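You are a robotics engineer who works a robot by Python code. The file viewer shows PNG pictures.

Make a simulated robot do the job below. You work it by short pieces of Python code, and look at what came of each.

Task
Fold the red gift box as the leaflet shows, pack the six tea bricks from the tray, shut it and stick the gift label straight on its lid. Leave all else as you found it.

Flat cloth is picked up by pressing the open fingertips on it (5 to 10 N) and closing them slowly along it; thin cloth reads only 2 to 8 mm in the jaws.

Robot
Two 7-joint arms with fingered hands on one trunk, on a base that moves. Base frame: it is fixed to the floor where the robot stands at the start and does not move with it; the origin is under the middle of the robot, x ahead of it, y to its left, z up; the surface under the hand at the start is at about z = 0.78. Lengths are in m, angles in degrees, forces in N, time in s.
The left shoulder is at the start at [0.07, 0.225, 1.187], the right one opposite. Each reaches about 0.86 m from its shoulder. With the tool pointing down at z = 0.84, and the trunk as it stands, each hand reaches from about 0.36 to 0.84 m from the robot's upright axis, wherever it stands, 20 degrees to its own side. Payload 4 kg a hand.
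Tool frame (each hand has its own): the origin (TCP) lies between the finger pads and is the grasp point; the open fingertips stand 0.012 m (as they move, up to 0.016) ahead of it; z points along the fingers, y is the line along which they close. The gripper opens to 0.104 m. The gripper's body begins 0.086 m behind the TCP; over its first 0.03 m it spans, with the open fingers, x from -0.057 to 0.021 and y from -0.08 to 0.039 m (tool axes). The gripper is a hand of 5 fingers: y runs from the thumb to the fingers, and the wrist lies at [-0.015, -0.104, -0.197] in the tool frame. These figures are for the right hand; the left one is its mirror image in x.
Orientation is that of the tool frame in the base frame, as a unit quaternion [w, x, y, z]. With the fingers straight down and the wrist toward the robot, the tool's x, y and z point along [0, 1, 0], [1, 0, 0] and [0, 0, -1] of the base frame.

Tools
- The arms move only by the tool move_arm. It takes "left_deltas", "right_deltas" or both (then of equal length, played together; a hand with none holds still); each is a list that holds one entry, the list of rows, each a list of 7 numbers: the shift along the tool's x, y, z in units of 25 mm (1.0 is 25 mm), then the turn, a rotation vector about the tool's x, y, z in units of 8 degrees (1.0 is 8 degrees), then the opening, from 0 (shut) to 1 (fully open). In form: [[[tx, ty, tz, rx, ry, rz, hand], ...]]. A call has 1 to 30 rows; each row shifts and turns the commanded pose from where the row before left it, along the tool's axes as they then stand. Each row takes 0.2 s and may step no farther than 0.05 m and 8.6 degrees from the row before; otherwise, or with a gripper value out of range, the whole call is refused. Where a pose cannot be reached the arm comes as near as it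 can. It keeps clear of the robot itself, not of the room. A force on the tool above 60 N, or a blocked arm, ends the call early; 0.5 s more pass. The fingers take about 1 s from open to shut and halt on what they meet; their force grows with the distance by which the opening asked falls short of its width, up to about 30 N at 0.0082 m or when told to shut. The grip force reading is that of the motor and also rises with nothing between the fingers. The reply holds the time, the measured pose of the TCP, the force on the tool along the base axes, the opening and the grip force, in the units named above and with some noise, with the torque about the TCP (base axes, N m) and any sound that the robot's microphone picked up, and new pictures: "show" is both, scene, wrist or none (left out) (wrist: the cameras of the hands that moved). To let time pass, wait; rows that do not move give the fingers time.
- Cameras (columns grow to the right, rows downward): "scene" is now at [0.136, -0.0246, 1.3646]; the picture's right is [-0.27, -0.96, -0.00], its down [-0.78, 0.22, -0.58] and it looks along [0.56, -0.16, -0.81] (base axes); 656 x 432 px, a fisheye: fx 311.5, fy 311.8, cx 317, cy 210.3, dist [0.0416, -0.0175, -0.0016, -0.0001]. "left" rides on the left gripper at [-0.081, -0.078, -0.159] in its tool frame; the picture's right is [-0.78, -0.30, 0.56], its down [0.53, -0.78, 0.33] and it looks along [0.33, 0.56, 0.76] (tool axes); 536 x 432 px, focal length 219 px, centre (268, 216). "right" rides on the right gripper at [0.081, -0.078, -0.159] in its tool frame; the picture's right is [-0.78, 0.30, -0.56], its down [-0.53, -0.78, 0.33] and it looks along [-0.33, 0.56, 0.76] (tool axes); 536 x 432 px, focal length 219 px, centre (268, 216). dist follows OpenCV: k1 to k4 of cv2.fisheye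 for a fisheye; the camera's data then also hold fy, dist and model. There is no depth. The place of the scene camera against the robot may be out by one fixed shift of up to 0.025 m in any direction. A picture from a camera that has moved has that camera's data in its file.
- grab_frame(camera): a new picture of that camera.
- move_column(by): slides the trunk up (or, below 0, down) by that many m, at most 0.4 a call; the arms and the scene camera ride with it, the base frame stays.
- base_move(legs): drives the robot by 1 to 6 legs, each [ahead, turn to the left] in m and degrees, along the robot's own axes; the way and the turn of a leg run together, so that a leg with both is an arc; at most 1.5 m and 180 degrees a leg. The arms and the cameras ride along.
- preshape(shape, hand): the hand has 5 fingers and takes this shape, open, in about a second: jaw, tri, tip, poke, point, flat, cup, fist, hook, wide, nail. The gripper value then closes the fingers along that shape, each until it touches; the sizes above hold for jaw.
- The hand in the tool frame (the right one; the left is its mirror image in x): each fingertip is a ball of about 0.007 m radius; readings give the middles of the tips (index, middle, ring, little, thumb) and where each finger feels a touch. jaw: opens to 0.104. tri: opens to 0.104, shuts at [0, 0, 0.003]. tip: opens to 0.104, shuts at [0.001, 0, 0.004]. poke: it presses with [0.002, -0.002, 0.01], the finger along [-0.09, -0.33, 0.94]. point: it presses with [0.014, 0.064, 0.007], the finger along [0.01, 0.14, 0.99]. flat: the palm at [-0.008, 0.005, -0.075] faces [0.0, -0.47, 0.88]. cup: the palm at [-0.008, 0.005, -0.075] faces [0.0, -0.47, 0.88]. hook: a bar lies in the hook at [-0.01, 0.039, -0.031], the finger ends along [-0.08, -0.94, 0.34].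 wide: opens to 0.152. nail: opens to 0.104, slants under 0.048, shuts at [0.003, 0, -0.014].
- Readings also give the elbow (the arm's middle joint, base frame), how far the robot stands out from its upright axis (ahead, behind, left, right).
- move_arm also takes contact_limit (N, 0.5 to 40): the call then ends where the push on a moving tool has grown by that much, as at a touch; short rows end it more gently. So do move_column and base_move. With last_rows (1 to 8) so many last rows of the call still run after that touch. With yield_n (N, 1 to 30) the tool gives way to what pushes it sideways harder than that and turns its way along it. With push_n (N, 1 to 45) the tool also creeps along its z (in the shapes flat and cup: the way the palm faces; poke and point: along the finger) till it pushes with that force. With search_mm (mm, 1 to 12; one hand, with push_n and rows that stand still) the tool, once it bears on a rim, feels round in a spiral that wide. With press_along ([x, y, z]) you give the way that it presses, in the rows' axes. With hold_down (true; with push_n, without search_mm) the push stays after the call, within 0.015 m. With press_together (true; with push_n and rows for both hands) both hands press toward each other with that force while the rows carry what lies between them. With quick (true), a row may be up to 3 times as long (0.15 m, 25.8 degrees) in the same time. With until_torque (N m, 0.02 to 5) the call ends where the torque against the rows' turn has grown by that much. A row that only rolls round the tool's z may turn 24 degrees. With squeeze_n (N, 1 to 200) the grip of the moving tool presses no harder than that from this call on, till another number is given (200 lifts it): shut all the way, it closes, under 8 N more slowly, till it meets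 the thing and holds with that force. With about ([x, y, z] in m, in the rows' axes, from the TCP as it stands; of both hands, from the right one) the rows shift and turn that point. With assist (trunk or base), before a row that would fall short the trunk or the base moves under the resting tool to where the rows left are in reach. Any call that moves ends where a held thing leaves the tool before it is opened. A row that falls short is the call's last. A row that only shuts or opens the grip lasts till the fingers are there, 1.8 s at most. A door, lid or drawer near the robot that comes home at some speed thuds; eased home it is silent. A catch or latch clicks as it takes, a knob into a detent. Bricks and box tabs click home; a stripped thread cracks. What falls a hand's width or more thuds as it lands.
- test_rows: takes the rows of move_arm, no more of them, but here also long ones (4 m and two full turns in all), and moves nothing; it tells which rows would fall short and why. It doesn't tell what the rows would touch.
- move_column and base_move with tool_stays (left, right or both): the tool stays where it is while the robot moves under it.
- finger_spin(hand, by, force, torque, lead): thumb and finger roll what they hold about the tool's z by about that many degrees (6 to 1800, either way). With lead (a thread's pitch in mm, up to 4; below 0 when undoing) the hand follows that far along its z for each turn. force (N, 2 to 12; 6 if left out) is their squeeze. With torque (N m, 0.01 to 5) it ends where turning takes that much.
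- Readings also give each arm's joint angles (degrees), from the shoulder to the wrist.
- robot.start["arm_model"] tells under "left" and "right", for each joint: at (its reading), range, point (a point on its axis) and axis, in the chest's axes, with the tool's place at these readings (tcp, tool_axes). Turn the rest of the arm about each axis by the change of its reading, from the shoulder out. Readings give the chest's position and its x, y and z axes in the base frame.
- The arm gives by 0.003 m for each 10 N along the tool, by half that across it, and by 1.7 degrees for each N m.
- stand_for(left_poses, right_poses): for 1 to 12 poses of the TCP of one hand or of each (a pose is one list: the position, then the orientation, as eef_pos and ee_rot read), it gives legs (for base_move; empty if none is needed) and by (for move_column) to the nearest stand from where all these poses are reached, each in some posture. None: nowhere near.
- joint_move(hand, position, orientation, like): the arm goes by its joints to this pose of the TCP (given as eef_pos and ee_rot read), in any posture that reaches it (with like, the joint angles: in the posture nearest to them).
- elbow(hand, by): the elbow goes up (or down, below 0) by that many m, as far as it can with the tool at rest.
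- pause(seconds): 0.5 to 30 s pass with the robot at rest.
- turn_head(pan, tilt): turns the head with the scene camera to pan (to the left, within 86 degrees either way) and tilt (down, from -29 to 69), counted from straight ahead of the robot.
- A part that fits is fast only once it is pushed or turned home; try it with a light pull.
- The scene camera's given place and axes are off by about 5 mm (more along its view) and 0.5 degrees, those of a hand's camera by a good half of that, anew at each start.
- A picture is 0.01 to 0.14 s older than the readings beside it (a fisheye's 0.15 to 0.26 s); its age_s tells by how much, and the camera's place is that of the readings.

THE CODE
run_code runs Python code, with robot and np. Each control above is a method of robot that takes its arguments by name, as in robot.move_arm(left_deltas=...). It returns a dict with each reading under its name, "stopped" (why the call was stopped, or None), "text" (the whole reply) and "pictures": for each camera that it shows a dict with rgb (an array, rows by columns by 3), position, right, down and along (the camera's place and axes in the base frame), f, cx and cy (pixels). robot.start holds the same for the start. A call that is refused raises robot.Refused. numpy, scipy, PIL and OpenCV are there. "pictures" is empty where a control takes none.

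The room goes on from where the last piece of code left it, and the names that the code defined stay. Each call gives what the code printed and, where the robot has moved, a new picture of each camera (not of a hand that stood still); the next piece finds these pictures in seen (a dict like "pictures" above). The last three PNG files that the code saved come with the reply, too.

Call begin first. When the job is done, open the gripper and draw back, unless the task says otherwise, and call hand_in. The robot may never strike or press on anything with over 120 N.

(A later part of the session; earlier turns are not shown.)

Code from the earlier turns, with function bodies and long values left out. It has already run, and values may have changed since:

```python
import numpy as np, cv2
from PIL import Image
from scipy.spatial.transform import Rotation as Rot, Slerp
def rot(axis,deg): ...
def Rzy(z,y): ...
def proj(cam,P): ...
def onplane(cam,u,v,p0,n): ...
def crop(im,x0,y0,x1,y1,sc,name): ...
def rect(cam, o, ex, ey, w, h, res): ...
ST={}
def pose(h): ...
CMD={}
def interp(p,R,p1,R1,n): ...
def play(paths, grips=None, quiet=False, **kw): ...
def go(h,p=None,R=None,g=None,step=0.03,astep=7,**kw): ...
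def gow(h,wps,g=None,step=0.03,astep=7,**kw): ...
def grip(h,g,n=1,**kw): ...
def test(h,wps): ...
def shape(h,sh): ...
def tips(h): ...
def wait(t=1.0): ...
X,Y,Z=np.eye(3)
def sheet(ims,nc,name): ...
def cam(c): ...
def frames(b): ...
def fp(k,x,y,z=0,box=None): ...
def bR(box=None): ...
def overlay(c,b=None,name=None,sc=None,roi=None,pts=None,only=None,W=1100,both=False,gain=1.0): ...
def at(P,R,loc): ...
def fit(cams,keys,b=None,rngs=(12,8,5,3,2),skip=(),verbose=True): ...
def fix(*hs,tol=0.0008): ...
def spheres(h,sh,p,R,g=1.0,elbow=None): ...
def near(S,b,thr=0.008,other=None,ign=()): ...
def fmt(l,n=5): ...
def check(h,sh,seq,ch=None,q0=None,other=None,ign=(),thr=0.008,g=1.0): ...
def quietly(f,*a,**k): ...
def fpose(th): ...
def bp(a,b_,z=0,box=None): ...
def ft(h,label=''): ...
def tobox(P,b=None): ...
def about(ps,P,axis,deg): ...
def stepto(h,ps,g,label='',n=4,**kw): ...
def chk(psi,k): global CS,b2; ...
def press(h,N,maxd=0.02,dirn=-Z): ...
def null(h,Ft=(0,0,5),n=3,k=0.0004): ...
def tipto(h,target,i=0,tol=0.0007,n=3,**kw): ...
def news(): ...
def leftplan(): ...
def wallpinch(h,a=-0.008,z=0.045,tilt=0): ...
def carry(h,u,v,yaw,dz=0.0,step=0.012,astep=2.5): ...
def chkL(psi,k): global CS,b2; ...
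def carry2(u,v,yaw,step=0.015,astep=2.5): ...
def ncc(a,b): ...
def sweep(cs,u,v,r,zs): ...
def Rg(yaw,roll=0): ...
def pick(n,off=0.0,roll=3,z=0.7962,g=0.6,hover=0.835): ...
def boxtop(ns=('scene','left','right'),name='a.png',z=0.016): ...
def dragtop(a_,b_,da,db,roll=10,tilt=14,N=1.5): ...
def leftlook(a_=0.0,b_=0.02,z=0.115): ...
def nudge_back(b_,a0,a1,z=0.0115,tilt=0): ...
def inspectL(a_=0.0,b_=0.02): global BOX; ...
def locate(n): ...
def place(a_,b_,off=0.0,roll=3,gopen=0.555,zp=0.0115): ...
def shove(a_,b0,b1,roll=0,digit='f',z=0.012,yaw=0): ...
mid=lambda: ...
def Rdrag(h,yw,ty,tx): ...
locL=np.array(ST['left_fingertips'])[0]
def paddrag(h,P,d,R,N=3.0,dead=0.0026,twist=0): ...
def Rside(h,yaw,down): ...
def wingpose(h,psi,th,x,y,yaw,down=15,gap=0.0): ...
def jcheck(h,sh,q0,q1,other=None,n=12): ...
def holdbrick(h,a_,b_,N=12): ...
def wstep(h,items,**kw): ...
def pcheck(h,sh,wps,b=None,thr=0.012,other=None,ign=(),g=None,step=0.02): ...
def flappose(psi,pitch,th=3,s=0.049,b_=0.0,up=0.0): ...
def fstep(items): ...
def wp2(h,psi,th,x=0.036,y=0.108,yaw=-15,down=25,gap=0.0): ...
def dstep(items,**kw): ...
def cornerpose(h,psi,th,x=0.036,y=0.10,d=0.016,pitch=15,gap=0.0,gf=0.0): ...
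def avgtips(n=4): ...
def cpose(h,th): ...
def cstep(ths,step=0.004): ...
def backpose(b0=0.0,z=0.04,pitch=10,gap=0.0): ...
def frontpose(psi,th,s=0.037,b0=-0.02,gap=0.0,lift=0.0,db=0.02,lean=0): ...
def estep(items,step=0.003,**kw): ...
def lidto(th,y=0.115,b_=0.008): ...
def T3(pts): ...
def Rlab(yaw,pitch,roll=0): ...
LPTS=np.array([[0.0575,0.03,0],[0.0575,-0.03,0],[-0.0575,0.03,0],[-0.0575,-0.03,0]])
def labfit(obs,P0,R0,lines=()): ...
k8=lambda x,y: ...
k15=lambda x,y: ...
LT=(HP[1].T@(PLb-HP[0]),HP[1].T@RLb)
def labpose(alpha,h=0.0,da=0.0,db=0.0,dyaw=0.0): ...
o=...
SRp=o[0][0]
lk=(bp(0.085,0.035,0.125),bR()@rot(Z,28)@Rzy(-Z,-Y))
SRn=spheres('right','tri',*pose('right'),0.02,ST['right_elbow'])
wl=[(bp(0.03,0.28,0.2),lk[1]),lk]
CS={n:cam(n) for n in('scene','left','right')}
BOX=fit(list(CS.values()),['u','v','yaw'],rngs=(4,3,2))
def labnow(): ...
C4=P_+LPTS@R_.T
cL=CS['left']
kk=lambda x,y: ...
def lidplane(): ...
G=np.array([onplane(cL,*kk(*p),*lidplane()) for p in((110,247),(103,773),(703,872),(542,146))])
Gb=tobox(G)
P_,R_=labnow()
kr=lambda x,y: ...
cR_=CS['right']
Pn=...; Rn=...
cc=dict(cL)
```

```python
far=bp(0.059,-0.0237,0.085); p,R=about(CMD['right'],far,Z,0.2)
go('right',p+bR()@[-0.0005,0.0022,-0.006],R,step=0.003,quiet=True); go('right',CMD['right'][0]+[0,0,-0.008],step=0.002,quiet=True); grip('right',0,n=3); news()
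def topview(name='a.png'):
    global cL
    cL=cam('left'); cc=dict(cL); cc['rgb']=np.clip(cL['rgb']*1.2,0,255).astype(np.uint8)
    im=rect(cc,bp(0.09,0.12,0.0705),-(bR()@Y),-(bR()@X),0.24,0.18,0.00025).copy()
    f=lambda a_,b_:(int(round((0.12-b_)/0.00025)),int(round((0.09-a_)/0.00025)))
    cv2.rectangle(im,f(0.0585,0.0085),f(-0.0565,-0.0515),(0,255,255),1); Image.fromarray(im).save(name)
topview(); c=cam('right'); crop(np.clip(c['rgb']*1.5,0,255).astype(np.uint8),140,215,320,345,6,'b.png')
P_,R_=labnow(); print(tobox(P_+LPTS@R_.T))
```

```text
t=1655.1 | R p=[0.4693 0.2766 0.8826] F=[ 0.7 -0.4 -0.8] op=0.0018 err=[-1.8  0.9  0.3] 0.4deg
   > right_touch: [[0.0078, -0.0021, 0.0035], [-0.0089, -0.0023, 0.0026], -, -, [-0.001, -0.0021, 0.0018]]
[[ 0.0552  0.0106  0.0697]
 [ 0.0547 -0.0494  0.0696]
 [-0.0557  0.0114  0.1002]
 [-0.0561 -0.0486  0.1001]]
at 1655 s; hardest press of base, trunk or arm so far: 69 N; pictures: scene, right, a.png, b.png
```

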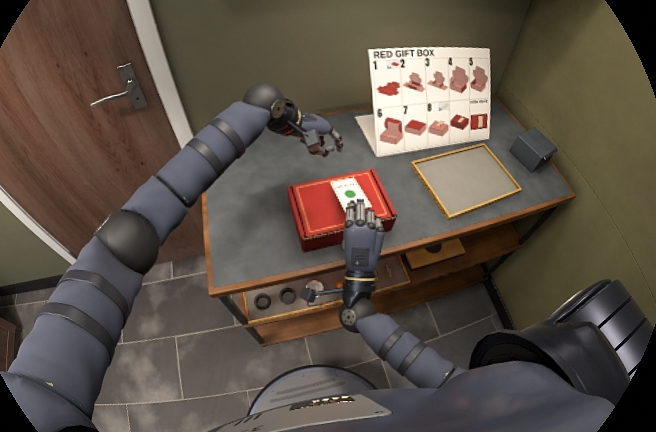

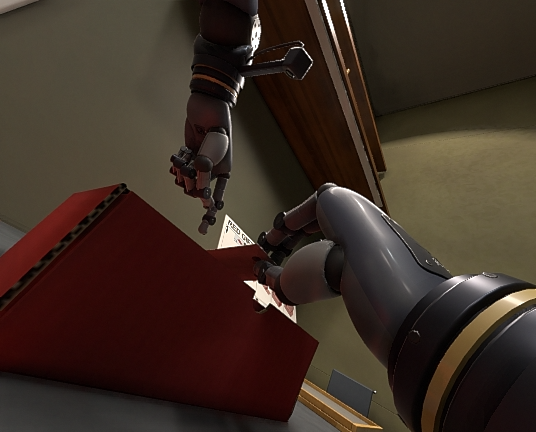

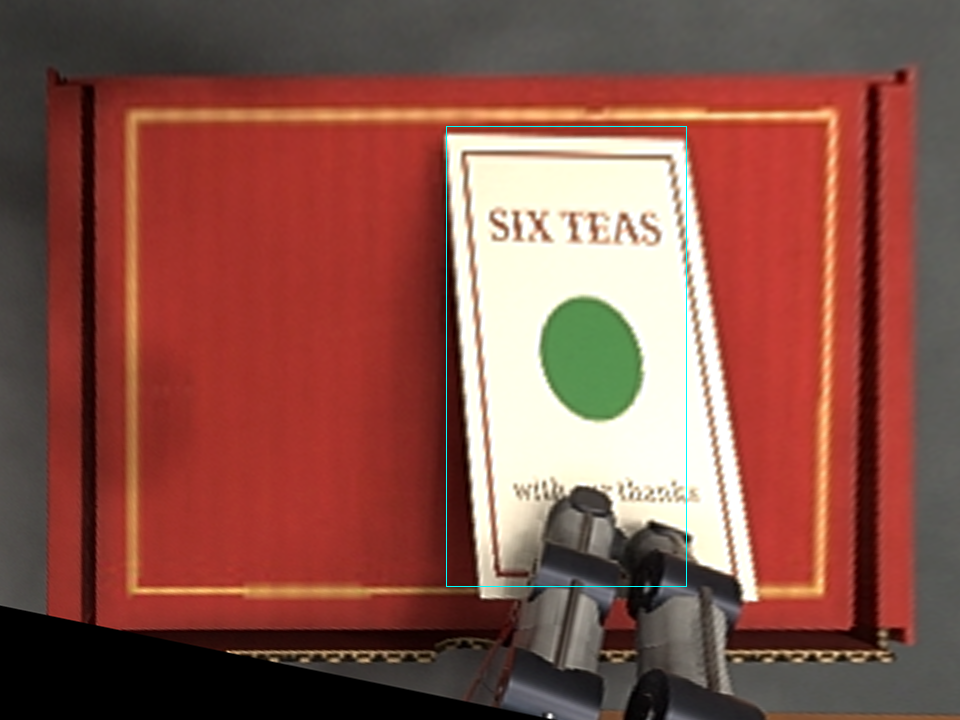

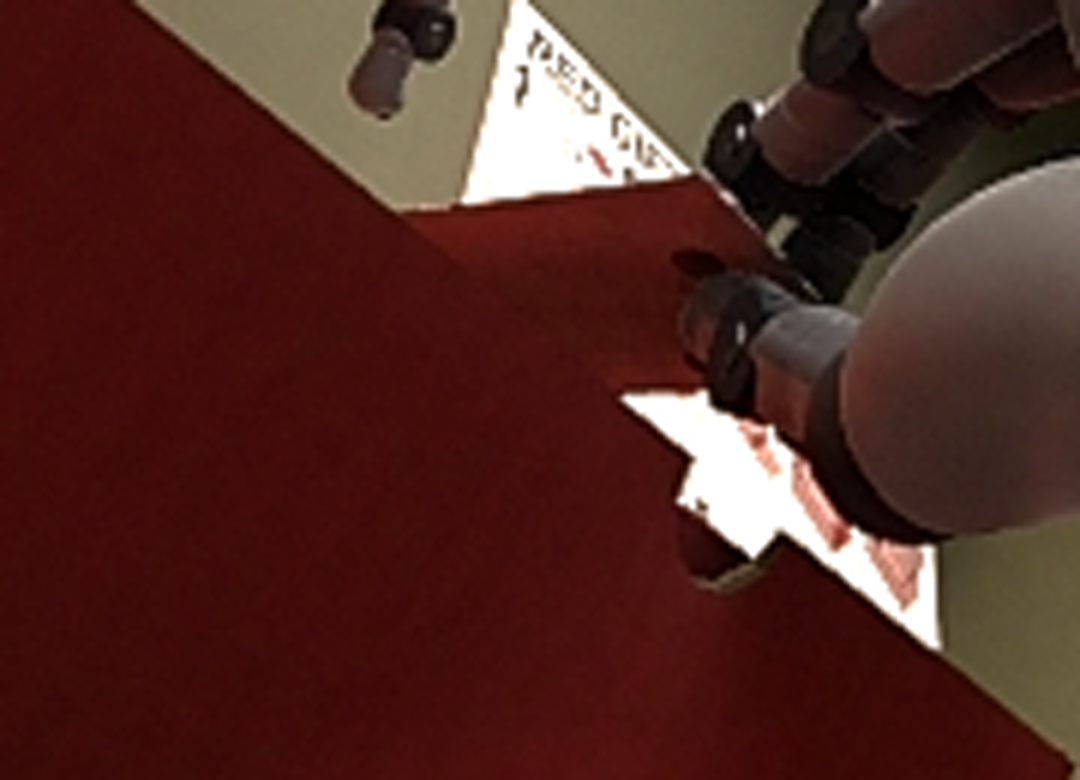

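```python
far=bp(0.056,-0.0215,0.0705); p,R=about(CMD['right'],far,Z,0.8)
go('right',CMD['right'][0]+[0,0,0.003],quiet=True)
go('right',p+bR()@[0.002,0,0.003],R,quiet=True); grip('right',0,n=2,quiet=True)
go('right',CMD['right'][0]+[0,0,-0.0045],step=0.002,quiet=True); grip('right',0,n=3,quiet=True); news()
topview()
```

```text
at 1659 s; hardest press of base, trunk or arm so far: 69 N; pictures: scene, a.png
```

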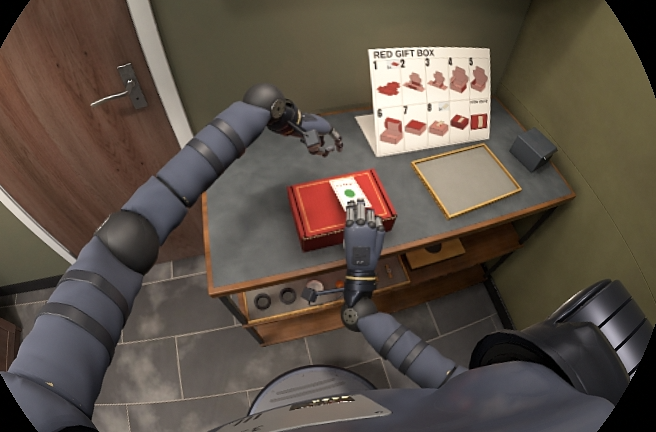

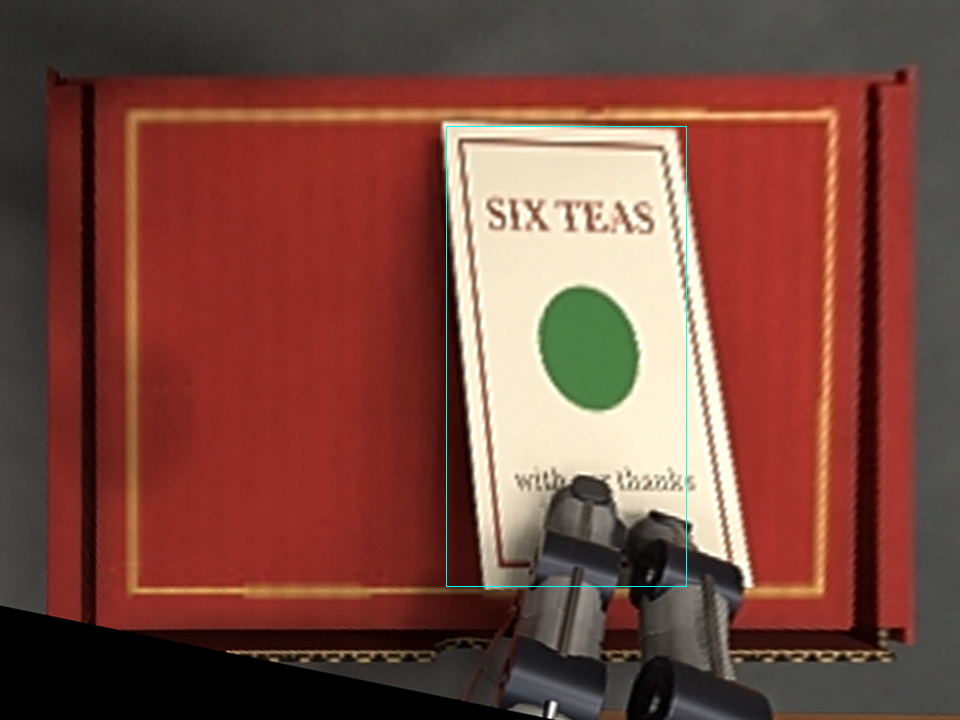

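```python
def r2i(x,y): return proj(cL,bp(0.09,0.12,0.0705)-(bR()@Y)*x*0.00025-(bR()@X)*y*0.00025)[0]
P_,R_=labnow()
Pn,Rn=labfit([(cL,0,*r2i(442,122),1),(cL,1,*r2i(678,127),1),(cL,2,*r2i(485,588),1),(cL,3,*r2i(753,587),1)],P_,R_)
print(tobox(Pn+LPTS@Rn.T),Rot.from_matrix(bR().T@Rn).as_euler('ZYX',degrees=True))
print(tobox(P_+LPTS@R_.T),Rot.from_matrix(bR().T@R_).as_euler('ZYX',degrees=True))
G=np.array([onplane(cL,*r2i(*p),*lidplane()) for p in((832,115),(131,116),(131,592),(818,593))]); Gb=tobox(G); print(Gb,Gb.mean(0))
print('border yaw',np.degrees(np.arctan2(*(Gb[1]-Gb[2])[[1,0]])),np.degrees(np.arctan2(*(Gb[0]-Gb[3])[[1,0]])),np.degrees(np.arctan2(*(Gb[1]-Gb[0])[[1,0]]))-90,np.degrees(np.arctan2(*(Gb[2]-Gb[3])[[1,0]]))-90)
```

```text
res [-0.  -0.3  0.   0.3  0.1  0.1 -0.1 -0.1]
[[ 0.0595  0.0092  0.0722]
 [ 0.0592 -0.0507  0.0692]
 [-0.0519  0.0082  0.1008]
 [-0.0521 -0.0517  0.0978]] [ 0.5321 14.3883  2.9562]
[[ 0.0561  0.0092  0.0673]
 [ 0.0562 -0.0508  0.0672]
 [-0.0547  0.0088  0.098 ]
 [-0.0546 -0.0512  0.0979]] [ 0.1762 15.495   0.1014]
[[ 0.0619 -0.0892  0.0703]
 [ 0.0617  0.0874  0.0703]
 [-0.0587  0.0876  0.068 ]
 [-0.059  -0.0874  0.068 ]] [ 0.0015 -0.0004  0.0691]
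border yaw -0.11198099650025982 -0.8698061231557431 0.0813872939314848 -0.08103854124318843
at 1659 s; hardest press of base, trunk or arm so far: 69 N; pictures: none, as the robot has not moved
```

```python
RLp=Rdrag('left',-14,-5,10); SRn=spheres('right','tri',*pose('right'),0.15,ST['right_elbow'])
wl=[at(bp(0.05,-0.021,0.125),RLp,locL),at(bp(0.041,-0.021,0.093),RLp,locL)]
if pcheck('left','point',wl,other=SRn,thr=0.02):
    gow('left',wl,step=0.015,quiet=True); fix('left'); print(tobox(tips('left'))[0])
    for i in range(12):
        go('left',CMD['left'][0]+[0,0,-0.0015],quiet=True); grip('left',1.0,n=2,quiet=True)
        tch='left_touch' in ST['text']; print(np.round(ST['left_force'],1),tobox(tips('left'))[0],tch); news()
        if tch and ST['left_force'][2]>1.6: break
topview(); crop(cam('scene'),280,140,420,260,7,'b.png')
```

```text
left ik 0mm margin 22 [ 52   6 -63  72  63 -51 -29] lid/index3@4:17
t=1660.9 | L p=[0.5556 0.3428 0.8638] F=[0.9 0.3 0.4] op=0.0959 err=[1.  0.6 0. ] 0.2deg
   > right_touch: [[0.008, -0.0015, 0.0027], [-0.0087, -0.0016, 0.0023], -, -, [-0.0003, -0.0022, 0.0024]]
[ 0.0414 -0.0157  0.0917]
[ 0.1 -0.5  0.4] [ 0.0405 -0.0158  0.0905] False
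[-0.7  0.1 -0.4] [ 0.0407 -0.0164  0.0887] False
[-0.3 -0.4  0. ] [ 0.0407 -0.0166  0.0885] False
[-0.2 -0.4 -0.8] [ 0.0414 -0.0166  0.0869] False
[0.6 0.5 0.1] [ 0.0417 -0.0172  0.085 ] False
[ 0.3 -0.3  0.4] [ 0.0403 -0.0156  0.0846] False
[-0.1  0.3 -0.5] [ 0.0409 -0.0153  0.0826] False
[-0.6 -0.8  0.9] [ 0.0413 -0.0151  0.0803] True
[0.1 0.2 1. ] [ 0.0406 -0.0172  0.0803] True
[1.4 0.6 2.6] [ 0.0413 -0.0166  0.0798] True
at 1672 s; hardest press of base, trunk or arm so far: 69 N; pictures: scene, left, a.png, b.png
```

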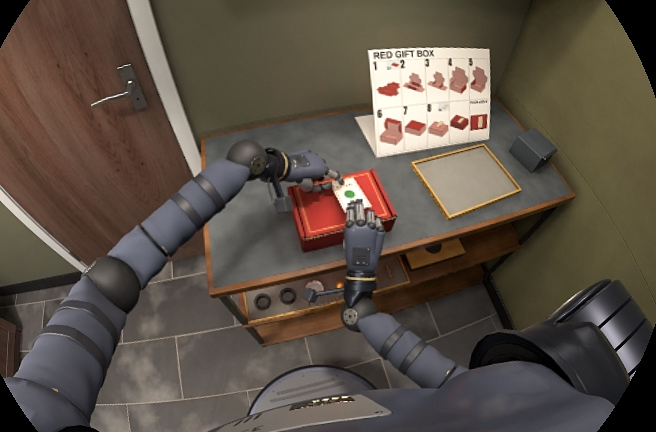

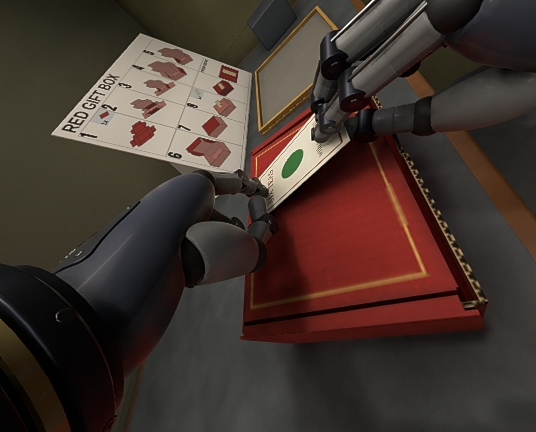

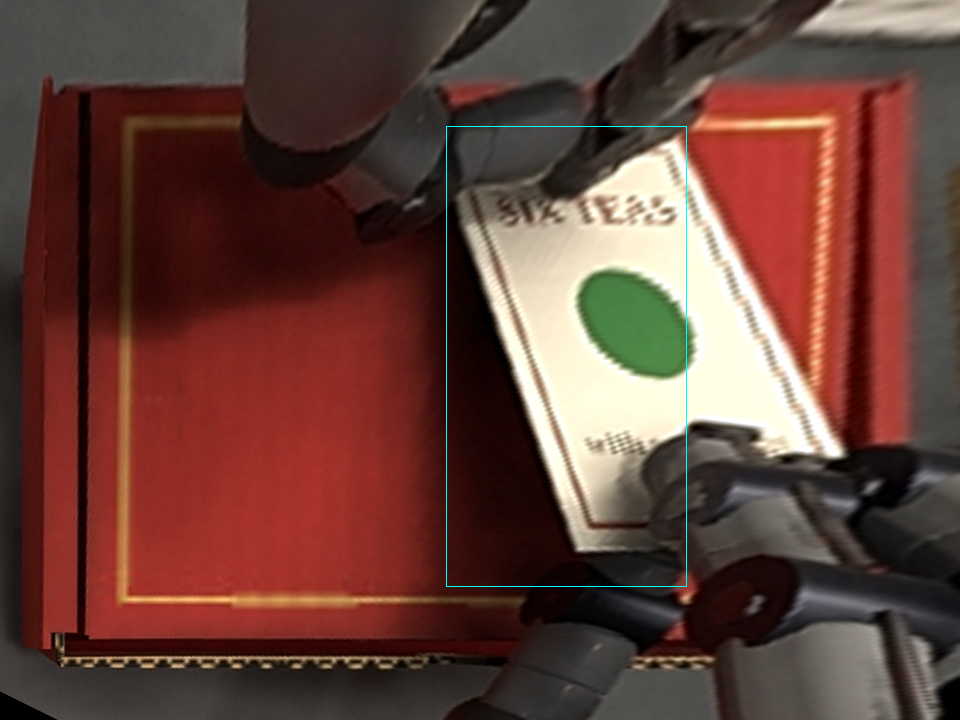

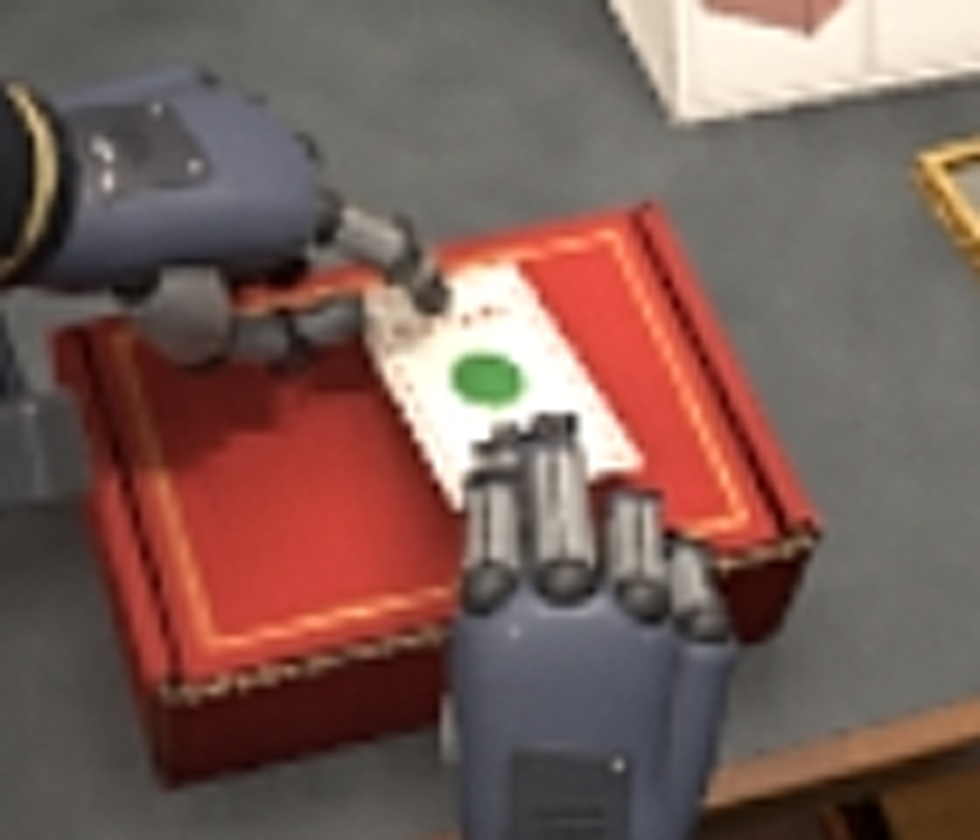

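```python
pl,Rl=CMD['left']; pr,Rr=CMD['right']
def both(dl,dr,g,n=4):
    PL=interp(*CMD['left'],pl+[0,0,dl],Rl,n); PR=interp(*CMD['right'],pr+bR()@np.array(dr),Rr,n)
    r=play({'left':PL+[PL[-1]],'right':PR+[PR[-1]]},{'right':g},quiet=True)
    print('L',np.round(ST['left_force'],1),tobox(tips('left'))[0],'R',np.round(ST['right_force'],1),'thumb',tobox(tips('right'))[4],ST['right_opening'],[int(t is not None) for t in ST['right_touch']] if 'right_touch' in ST['text'] else '-',r['stopped']); news()
    return r
ims=[]
def snapL(): c=cam('left'); ims.append(cv2.resize(np.clip(c['rgb'][80:260,230:450]*1.3,0,255).astype(np.uint8),None,fx=2.5,fy=2.5,interpolation=cv2.INTER_CUBIC))
both(-0.001,[0,0,0],0.09); snapL()
both(-0.0015,[-0.009,0,0],0.09); snapL()
both(-0.003,[-0.018,0,0],0.09); snapL()
both(-0.0045,[-0.032,0,0.001],0.09); snapL()
sheet(ims,2,'b.png'); topview()
```

```text
L [ 1.2 -0.6  1.7] [ 0.0413 -0.0167  0.0796] R [-0.4  0.3  0.6] thumb [-0.045  -0.0216  0.0857] 0.0094 [0, 0, 0, 0, 1] None
L [-0.6 -0.6  3.1] [ 0.0411 -0.0165  0.0775] R [ 0.5 -0.4 -0.2] thumb [-0.0545 -0.0212  0.0876] 0.0095 [0, 0, 0, 0, 1] None
L [1.8 0.3 5.2] [ 0.0416 -0.0164  0.0774] R [-2.1  0.1  0.3] thumb [-0.062  -0.0224  0.0876] 0.0089 [0, 0, 0, 0, 1] None
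L [-1.3  0.6  3.4] [ 0.0404 -0.0167  0.0751] R [0.7 0.3 0.1] thumb [-0.0759 -0.0217  0.0874] 0.0095 - None
at 1679 s; hardest press of base, trunk or arm so far: 69 N; pictures: scene, right, left, b.png, a.png
```

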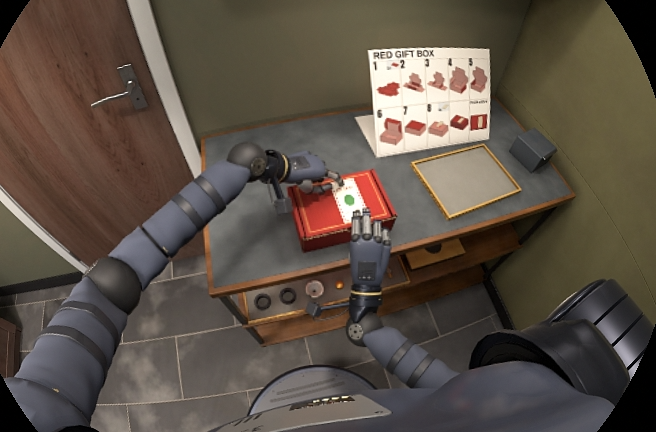

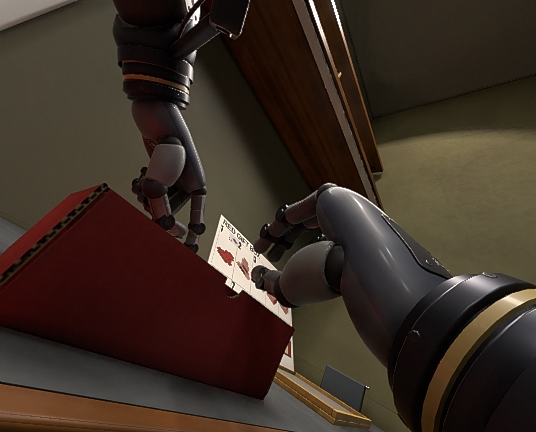

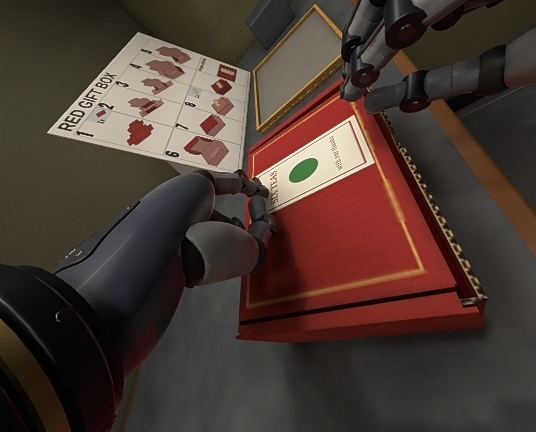

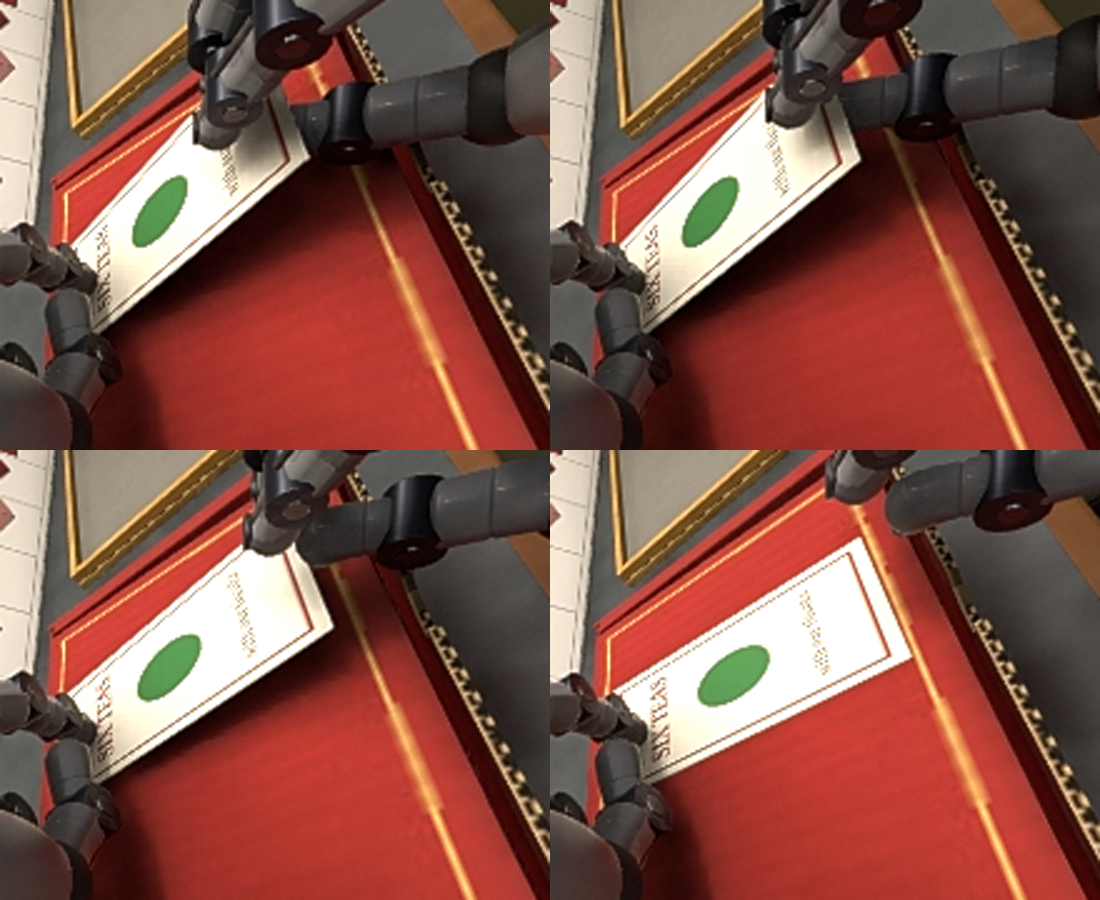

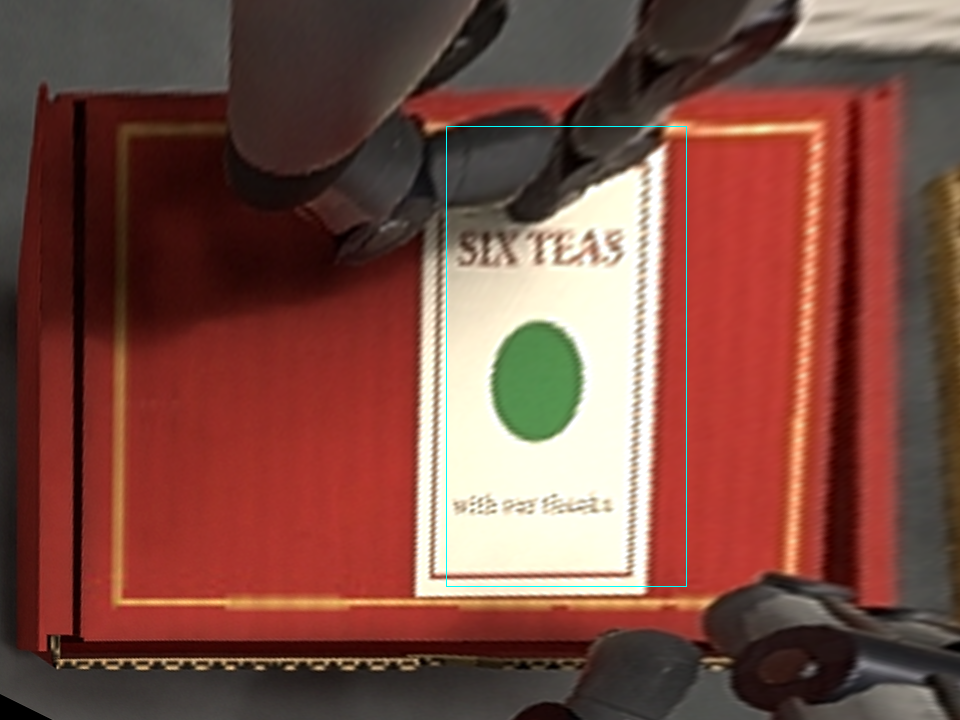

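```python
go('right',CMD['right'][0]+[-0.03,0,0.03],step=0.015,quiet=True)
go('right',CMD['right'][0]+[0.0,-0.10,0.04],quiet=True)
go('left',CMD['left'][0]+[0,0,0.02],step=0.005,quiet=True)
gow('left',[lk],quiet=True); grip('left',1.0,n=2,quiet=True)
topview()
```

```text
at 1684 s; hardest press of base, trunk or arm so far: 69 N; pictures: scene, right, left, a.png
```

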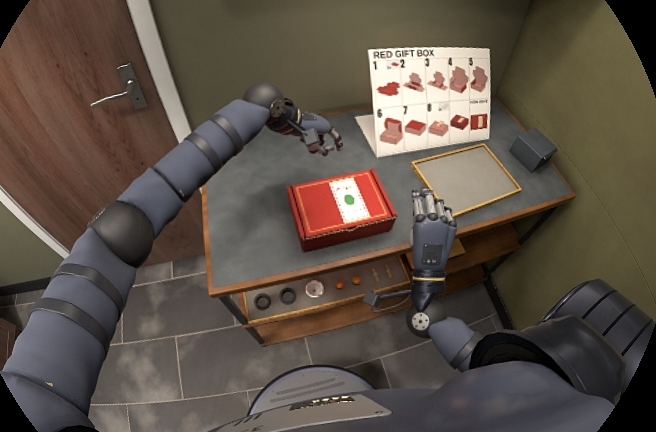

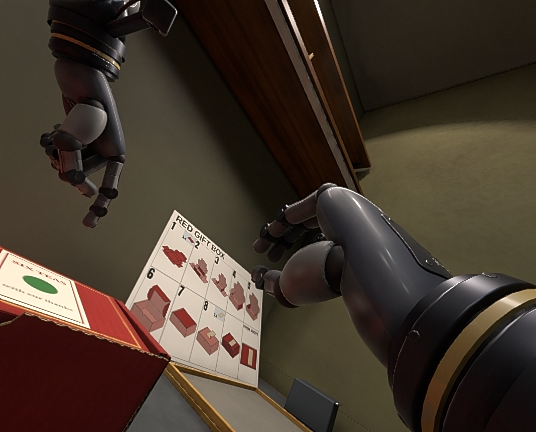

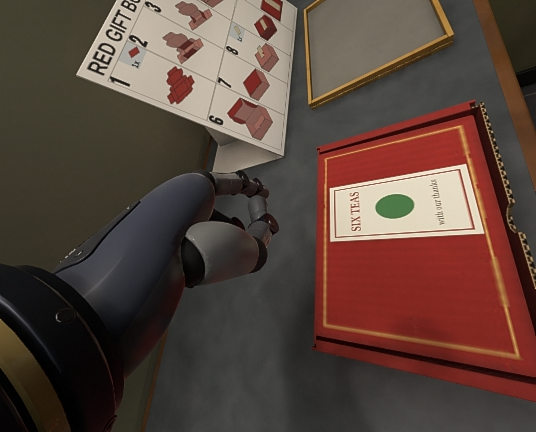

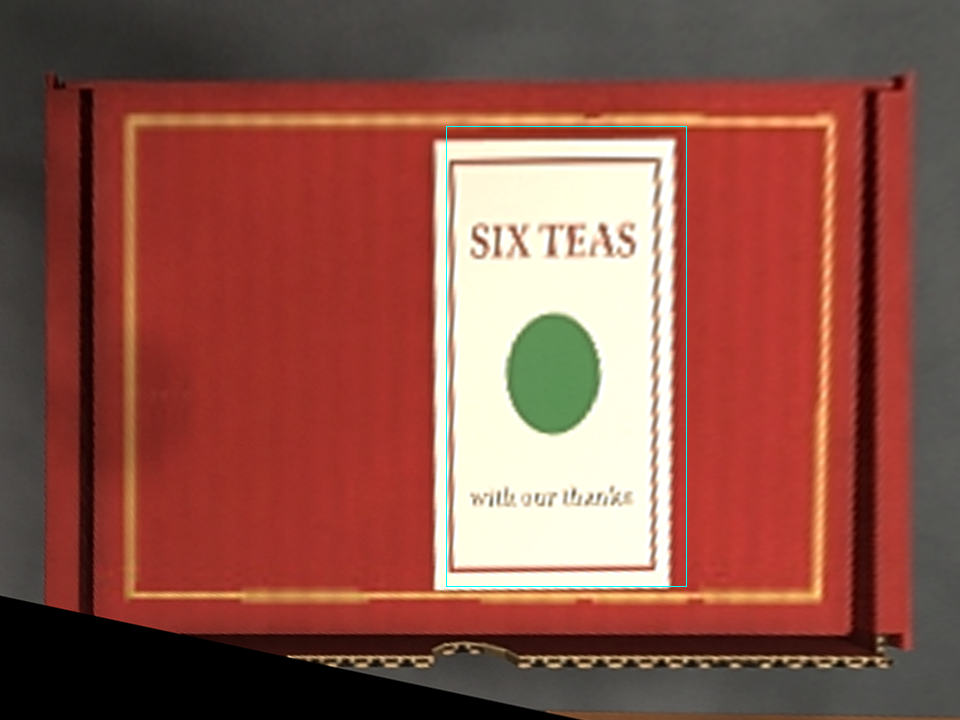

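```python
BOX.update(u=BOX['u']-0.0012,v=BOX['v']+0.0005)
RLq=Rdrag('left',-16,0,8)
def dab(a_,b_,N=10,hold=0.8):
    l=np.array([-0.0142,0.0645,-0.0005])
    go('left',*at(bp(a_,b_,0.086),RLq,l),step=0.02,quiet=True)
    e=(bp(a_,b_,0.086)-tips('left')[0])*[1,1,0]
    go('left',CMD['left'][0]+e+[0,0,-0.010],step=0.003,quiet=True); grip('left',1.0,n=1,quiet=True); news()
    for i in range(8):
        f=ST['left_force'][2]
        if f>N-1.5: break
        p,R=CMD['left']; play({'left':[(p+[0,0,-float(np.clip((N-f)*0.0006,0.001,0.004))],R)]*3},quiet=True); news()
    quietly(wait,hold); news(); print((a_,b_),np.round(ST['left_force'],1),tobox(tips('left'))[0])
    p,R=CMD['left']; go('left',p+[0,0,0.018],step=0.005,quiet=True); news()
print(fmt(near(spheres('left','point',*at(bp(-0.04,-0.019,0.07),RLq,locL)),BOX,0.02,other=spheres('right','tri',*pose('right'),0.1))))
go('left',*at(bp(0.02,-0.019,0.11),RLq,locL),quiet=True)
dab(0.0,-0.019,10)
dab(0.038,-0.019,10); dab(-0.038,-0.019,10)
go('left',CMD['left'][0]+[0,0,0.02],quiet=True); gow('left',[lk],quiet=True); grip('left',1.0,n=2,quiet=True); topview()
```

```text
lid/index3:-5 lid/index2:11 lid/thumb3:17 lid/thumb2:18 flap/index3:19
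(0.0, -0.019) [0.1 0.9 8.7] [ 0.0008 -0.0219  0.0718]
(0.038, -0.019) [-0.4  2.4  9.8] [ 0.0392 -0.0215  0.0721]
(-0.038, -0.019) [0.2 2.2 8.3] [-0.0363 -0.0196  0.0707]
at 1709 s; hardest press of base, trunk or arm so far: 69 N; pictures: scene, a.png
```

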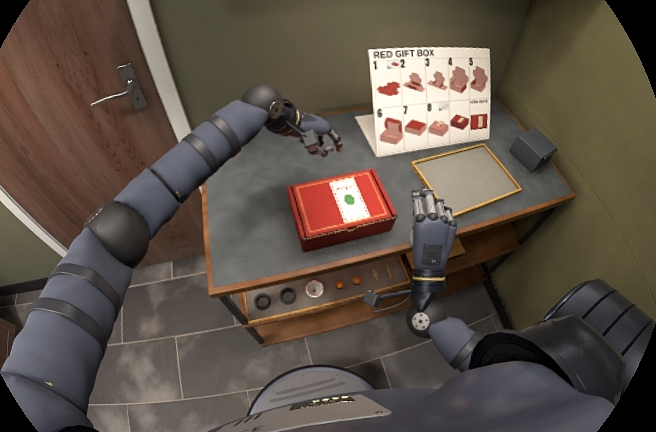

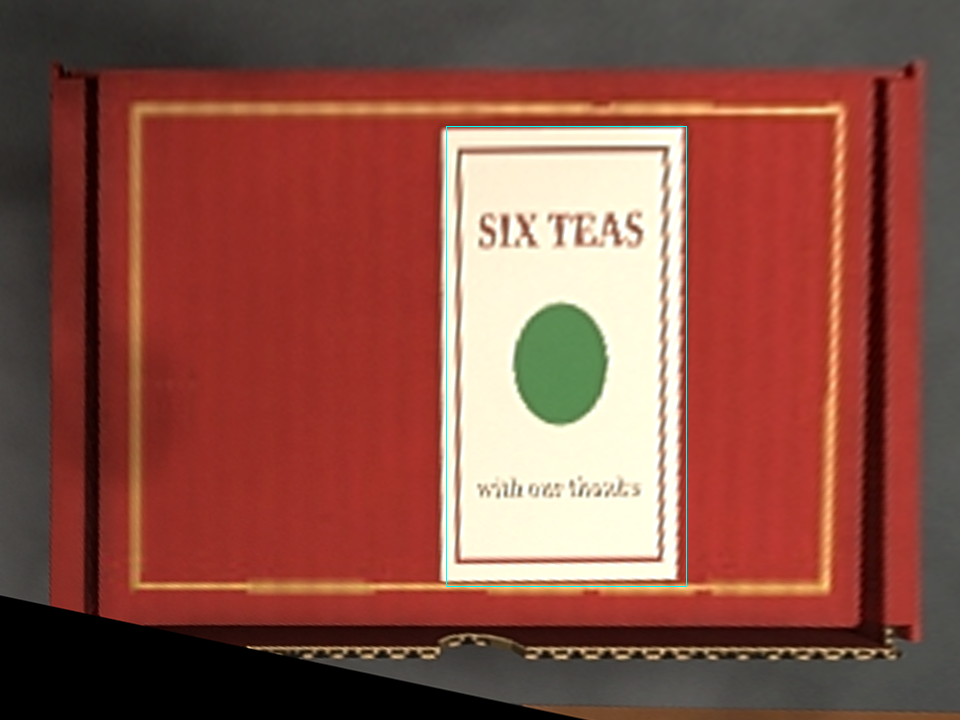

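```python
BOX.update(u=BOX['u']+0.001,v=BOX['v']-0.001)
go('left',*at(bp(0.04,0.0,0.11),RLq,locL),quiet=True)
for a_,b_ in((0.047,0.002),(0.047,-0.038),(0.019,-0.019),(0.0,-0.038),(0.0,0.002),(-0.02,-0.019),(-0.047,-0.038),(-0.047,0.002)): dab(a_,b_,9,0.6)
Rd=Rdrag('left',-16,-3,20)
go('left',*at(bp(0.0,-0.019,0.10),Rd,locL),quiet=True)
paddrag('left',bp(0.0,-0.019,0.076),bR()@np.array([0,-0.004,0]),Rd,N=3.5)
go('left',CMD['left'][0]+[0,0,0.02],quiet=True); gow('left',[lk],quiet=True); grip('left',1.0,n=2,quiet=True); topview()
```

```text
(0.047, 0.002) [-0.5  2.   8.7] [0.0475 0.0031 0.0757]
(0.047, -0.038) [0.9 0.9 7.5] [ 0.0464 -0.041   0.0749]
(0.019, -0.019) [0.3 0.5 8.5] [ 0.0203 -0.0207  0.0732]
(0.0, -0.038) [0.3 0.5 8.9] [ 0.0028 -0.0385  0.0722]
(0.0, 0.002) [-0.1  1.6  7.9] [ 0.     -0.0016  0.0733]
(-0.02, -0.019) [0.7 1.8 8.5] [-0.0193 -0.0194  0.0718]
(-0.047, -0.038) [ 0.6  2.6 10.2] [-0.0477 -0.0376  0.0696]
(-0.047, 0.002) [-1.2  1.2  8.3] [-0.0478  0.0006  0.0699]
t=1774.2 | L p=[0.5118 0.337  0.8508] F=[-0.3  0.  -0.3] op=0.0001 err=[-0.7  1.  -0.1] 0.2deg
t=1777.9 STOP: stopped in row 12 (left hand): the force on the tool changed by as much as was asked; the commanded pose now lies on the row's line, as far along as the tool got | L p=[0.5111 0.3359 0.8318] F=[ 0.1 -0.5  2.3] op=0.0956 err=[-1.5 -0.1  2.9] 0.4deg
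   > left_touch: [[-0.014, 0.0622, 0.0042], -, -, -, -]
left press [ 0.3 -0.8  2.4] [0.5112 0.3358 0.8318] moved 0.0009 
dragged [ 0.0006 -0.0048  0.0023] [0.3 1.7 2.9]
at 1784 s; hardest press of base, trunk or arm so far: 69 N; pictures: scene, left, a.png
```

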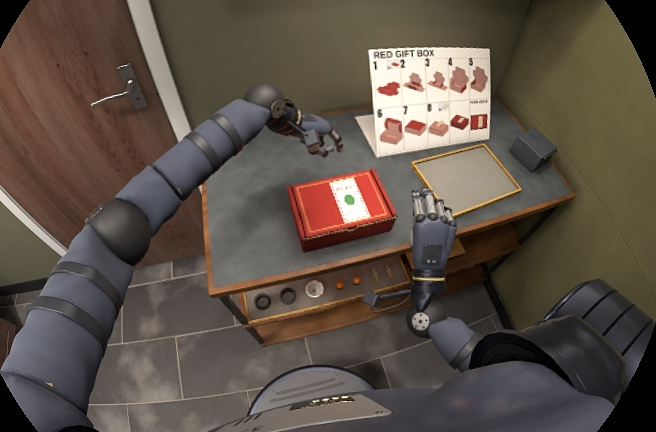

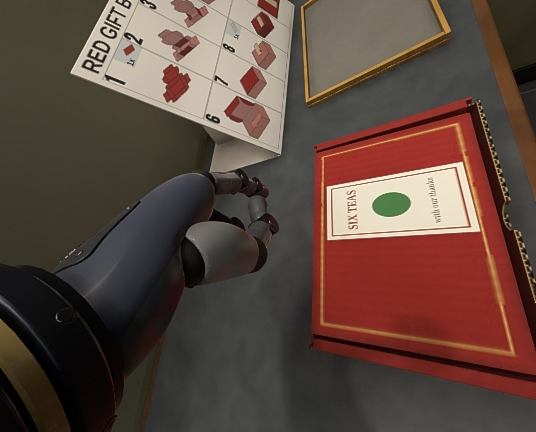

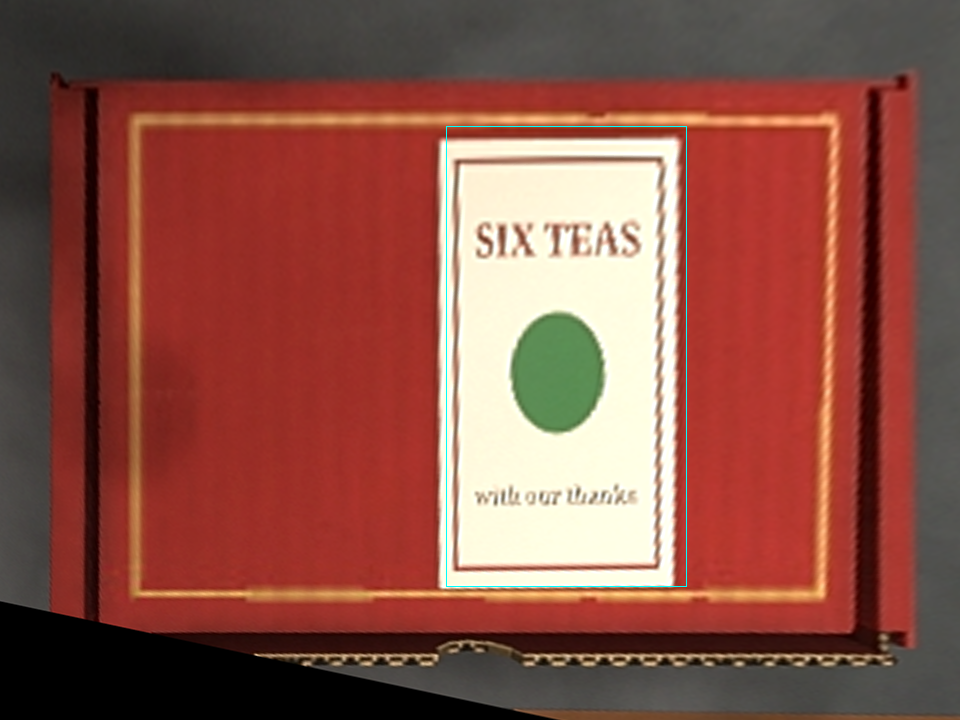

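```python
go('left',*at(bp(0.0,-0.019,0.10),Rd,locL),quiet=True)
go('left',*at(bp(0.0,-0.017,0.082),Rd,locL),step=0.01,quiet=True)
go('left',CMD['left'][0]+[0,0,-0.008],step=0.002,quiet=True); press('left',5.5,maxd=0.012); t0=tips('left')[0]
for i in range(4):
    go('left',CMD['left'][0]+bR()@np.array([0,0.003,0]),quiet=True); grip('left',1.0,n=3,quiet=True); print(tips('left')[0]-t0,np.round(ST['left_force'],1)); news()
go('left',CMD['left'][0]+[0,0,0.025],step=0.005,quiet=True); gow('left',[lk],quiet=True); grip('left',1.0,n=2,quiet=True); topview()
```

```text
left press [0.5 1.1 5.3] [0.5126 0.3434 0.8327] moved 0.0027 
[-0.0011  0.0024  0.0011] [ 0.1 -1.1  2.7]
[-0.0016  0.0052  0.0019] [-1.2 -0.9  5.6]
[-0.0006  0.0068  0.0009] [-1.  -2.6  5.1]
[-0.0023  0.0102 -0.0001] [-0.8 -1.3  5.2]
at 1798 s; hardest press of base, trunk or arm so far: 69 N; pictures: scene, left, a.png
```

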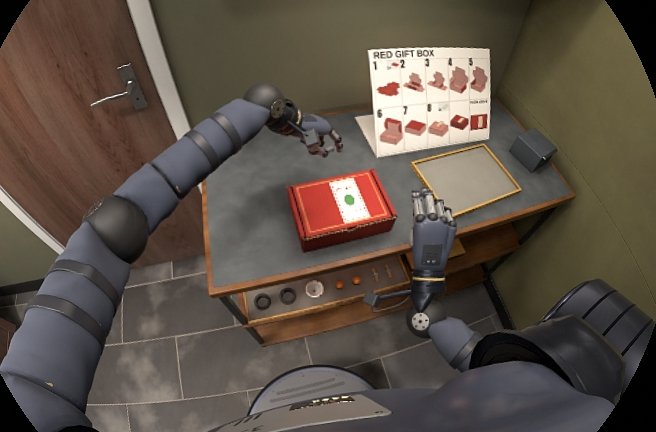

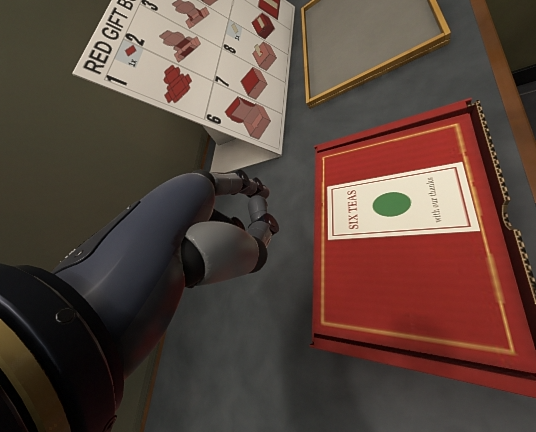

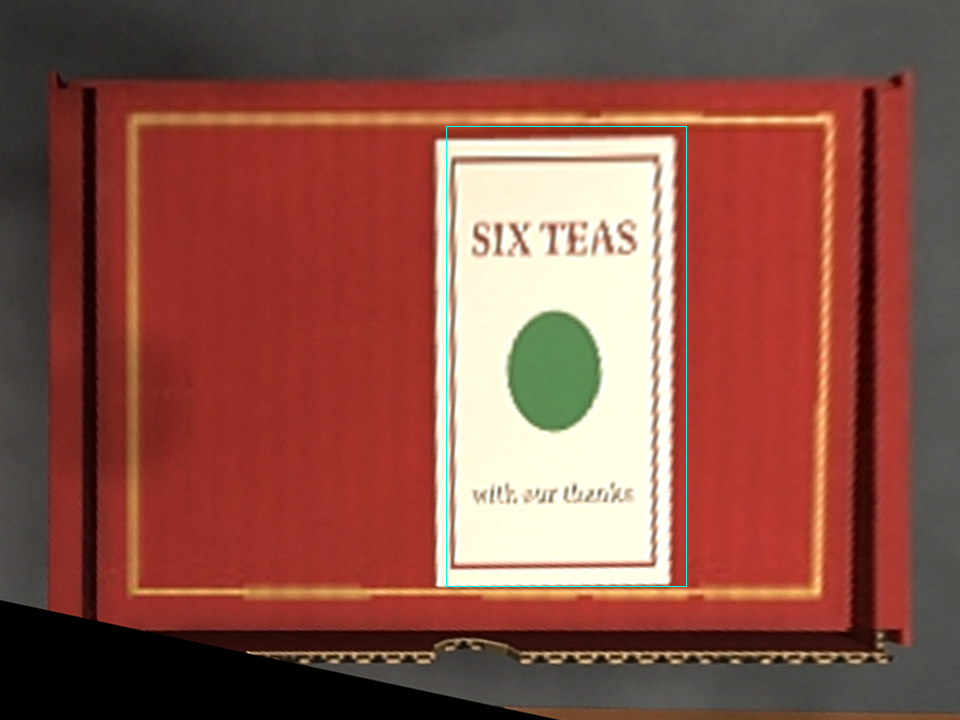

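```python
go('left',*at(bp(0.02,-0.019,0.11),RLq,locL),quiet=True)
for a_ in(0.03,0.0,-0.03): dab(a_,-0.018,15,1.2)
go('left',CMD['left'][0]+[0,0,0.03],quiet=True); gow('left',[lk],quiet=True); grip('left',1.0,n=2,quiet=True); topview('a.png')
lv=cpose('left',62); lv=(lv[0]+[-0.03,0.08,0.03],lv[1])
wl=[(bp(0.03,0.2,0.18),lk[1]),lv]
if pcheck('left','point',wl,thr=0.03): gow('left',wl,quiet=True); grip('left',1.0,n=2,quiet=True)
CS={n:cam(n) for n in('scene','left','right')}
BOX=fit(list(CS.values()),['u','v','yaw','lid','front','back','sideL','sideR'],rngs=(4,3,2))
overlay(CS['left'],name='b.png',only=['none'],gain=1.5); overlay(CS['right'],name='c.png',only=['none'],gain=1.5)
```

```text
(0.03, -0.018) [-0.9  4.7 14.6] [ 0.0315 -0.0187  0.0734]
(0.0, -0.018) [-0.1  0.4 14.7] [ 0.0013 -0.0195  0.0724]
(-0.03, -0.018) [ 0.5  2.1 14.8] [-0.0273 -0.0207  0.0722]
left ik 0mm margin 24 [ 10  24 -29  95 124 -42 -75] 
fit {'u': 0.5153, 'v': 0.2936, 'yaw': 0.0, 'lid': 90.9, 'front': 85.9, 'back': 90.7, 'sideL': 87.8, 'sideR': 88.9} n 784 med px 0.59
roi (223, 221, 407, 375) sc 5.978
roi (0, 53, 188, 432) sc 2.902
at 1834 s; hardest press of base, trunk or arm so far: 69 N; pictures: scene, left, a.png, b.png, c.png
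```

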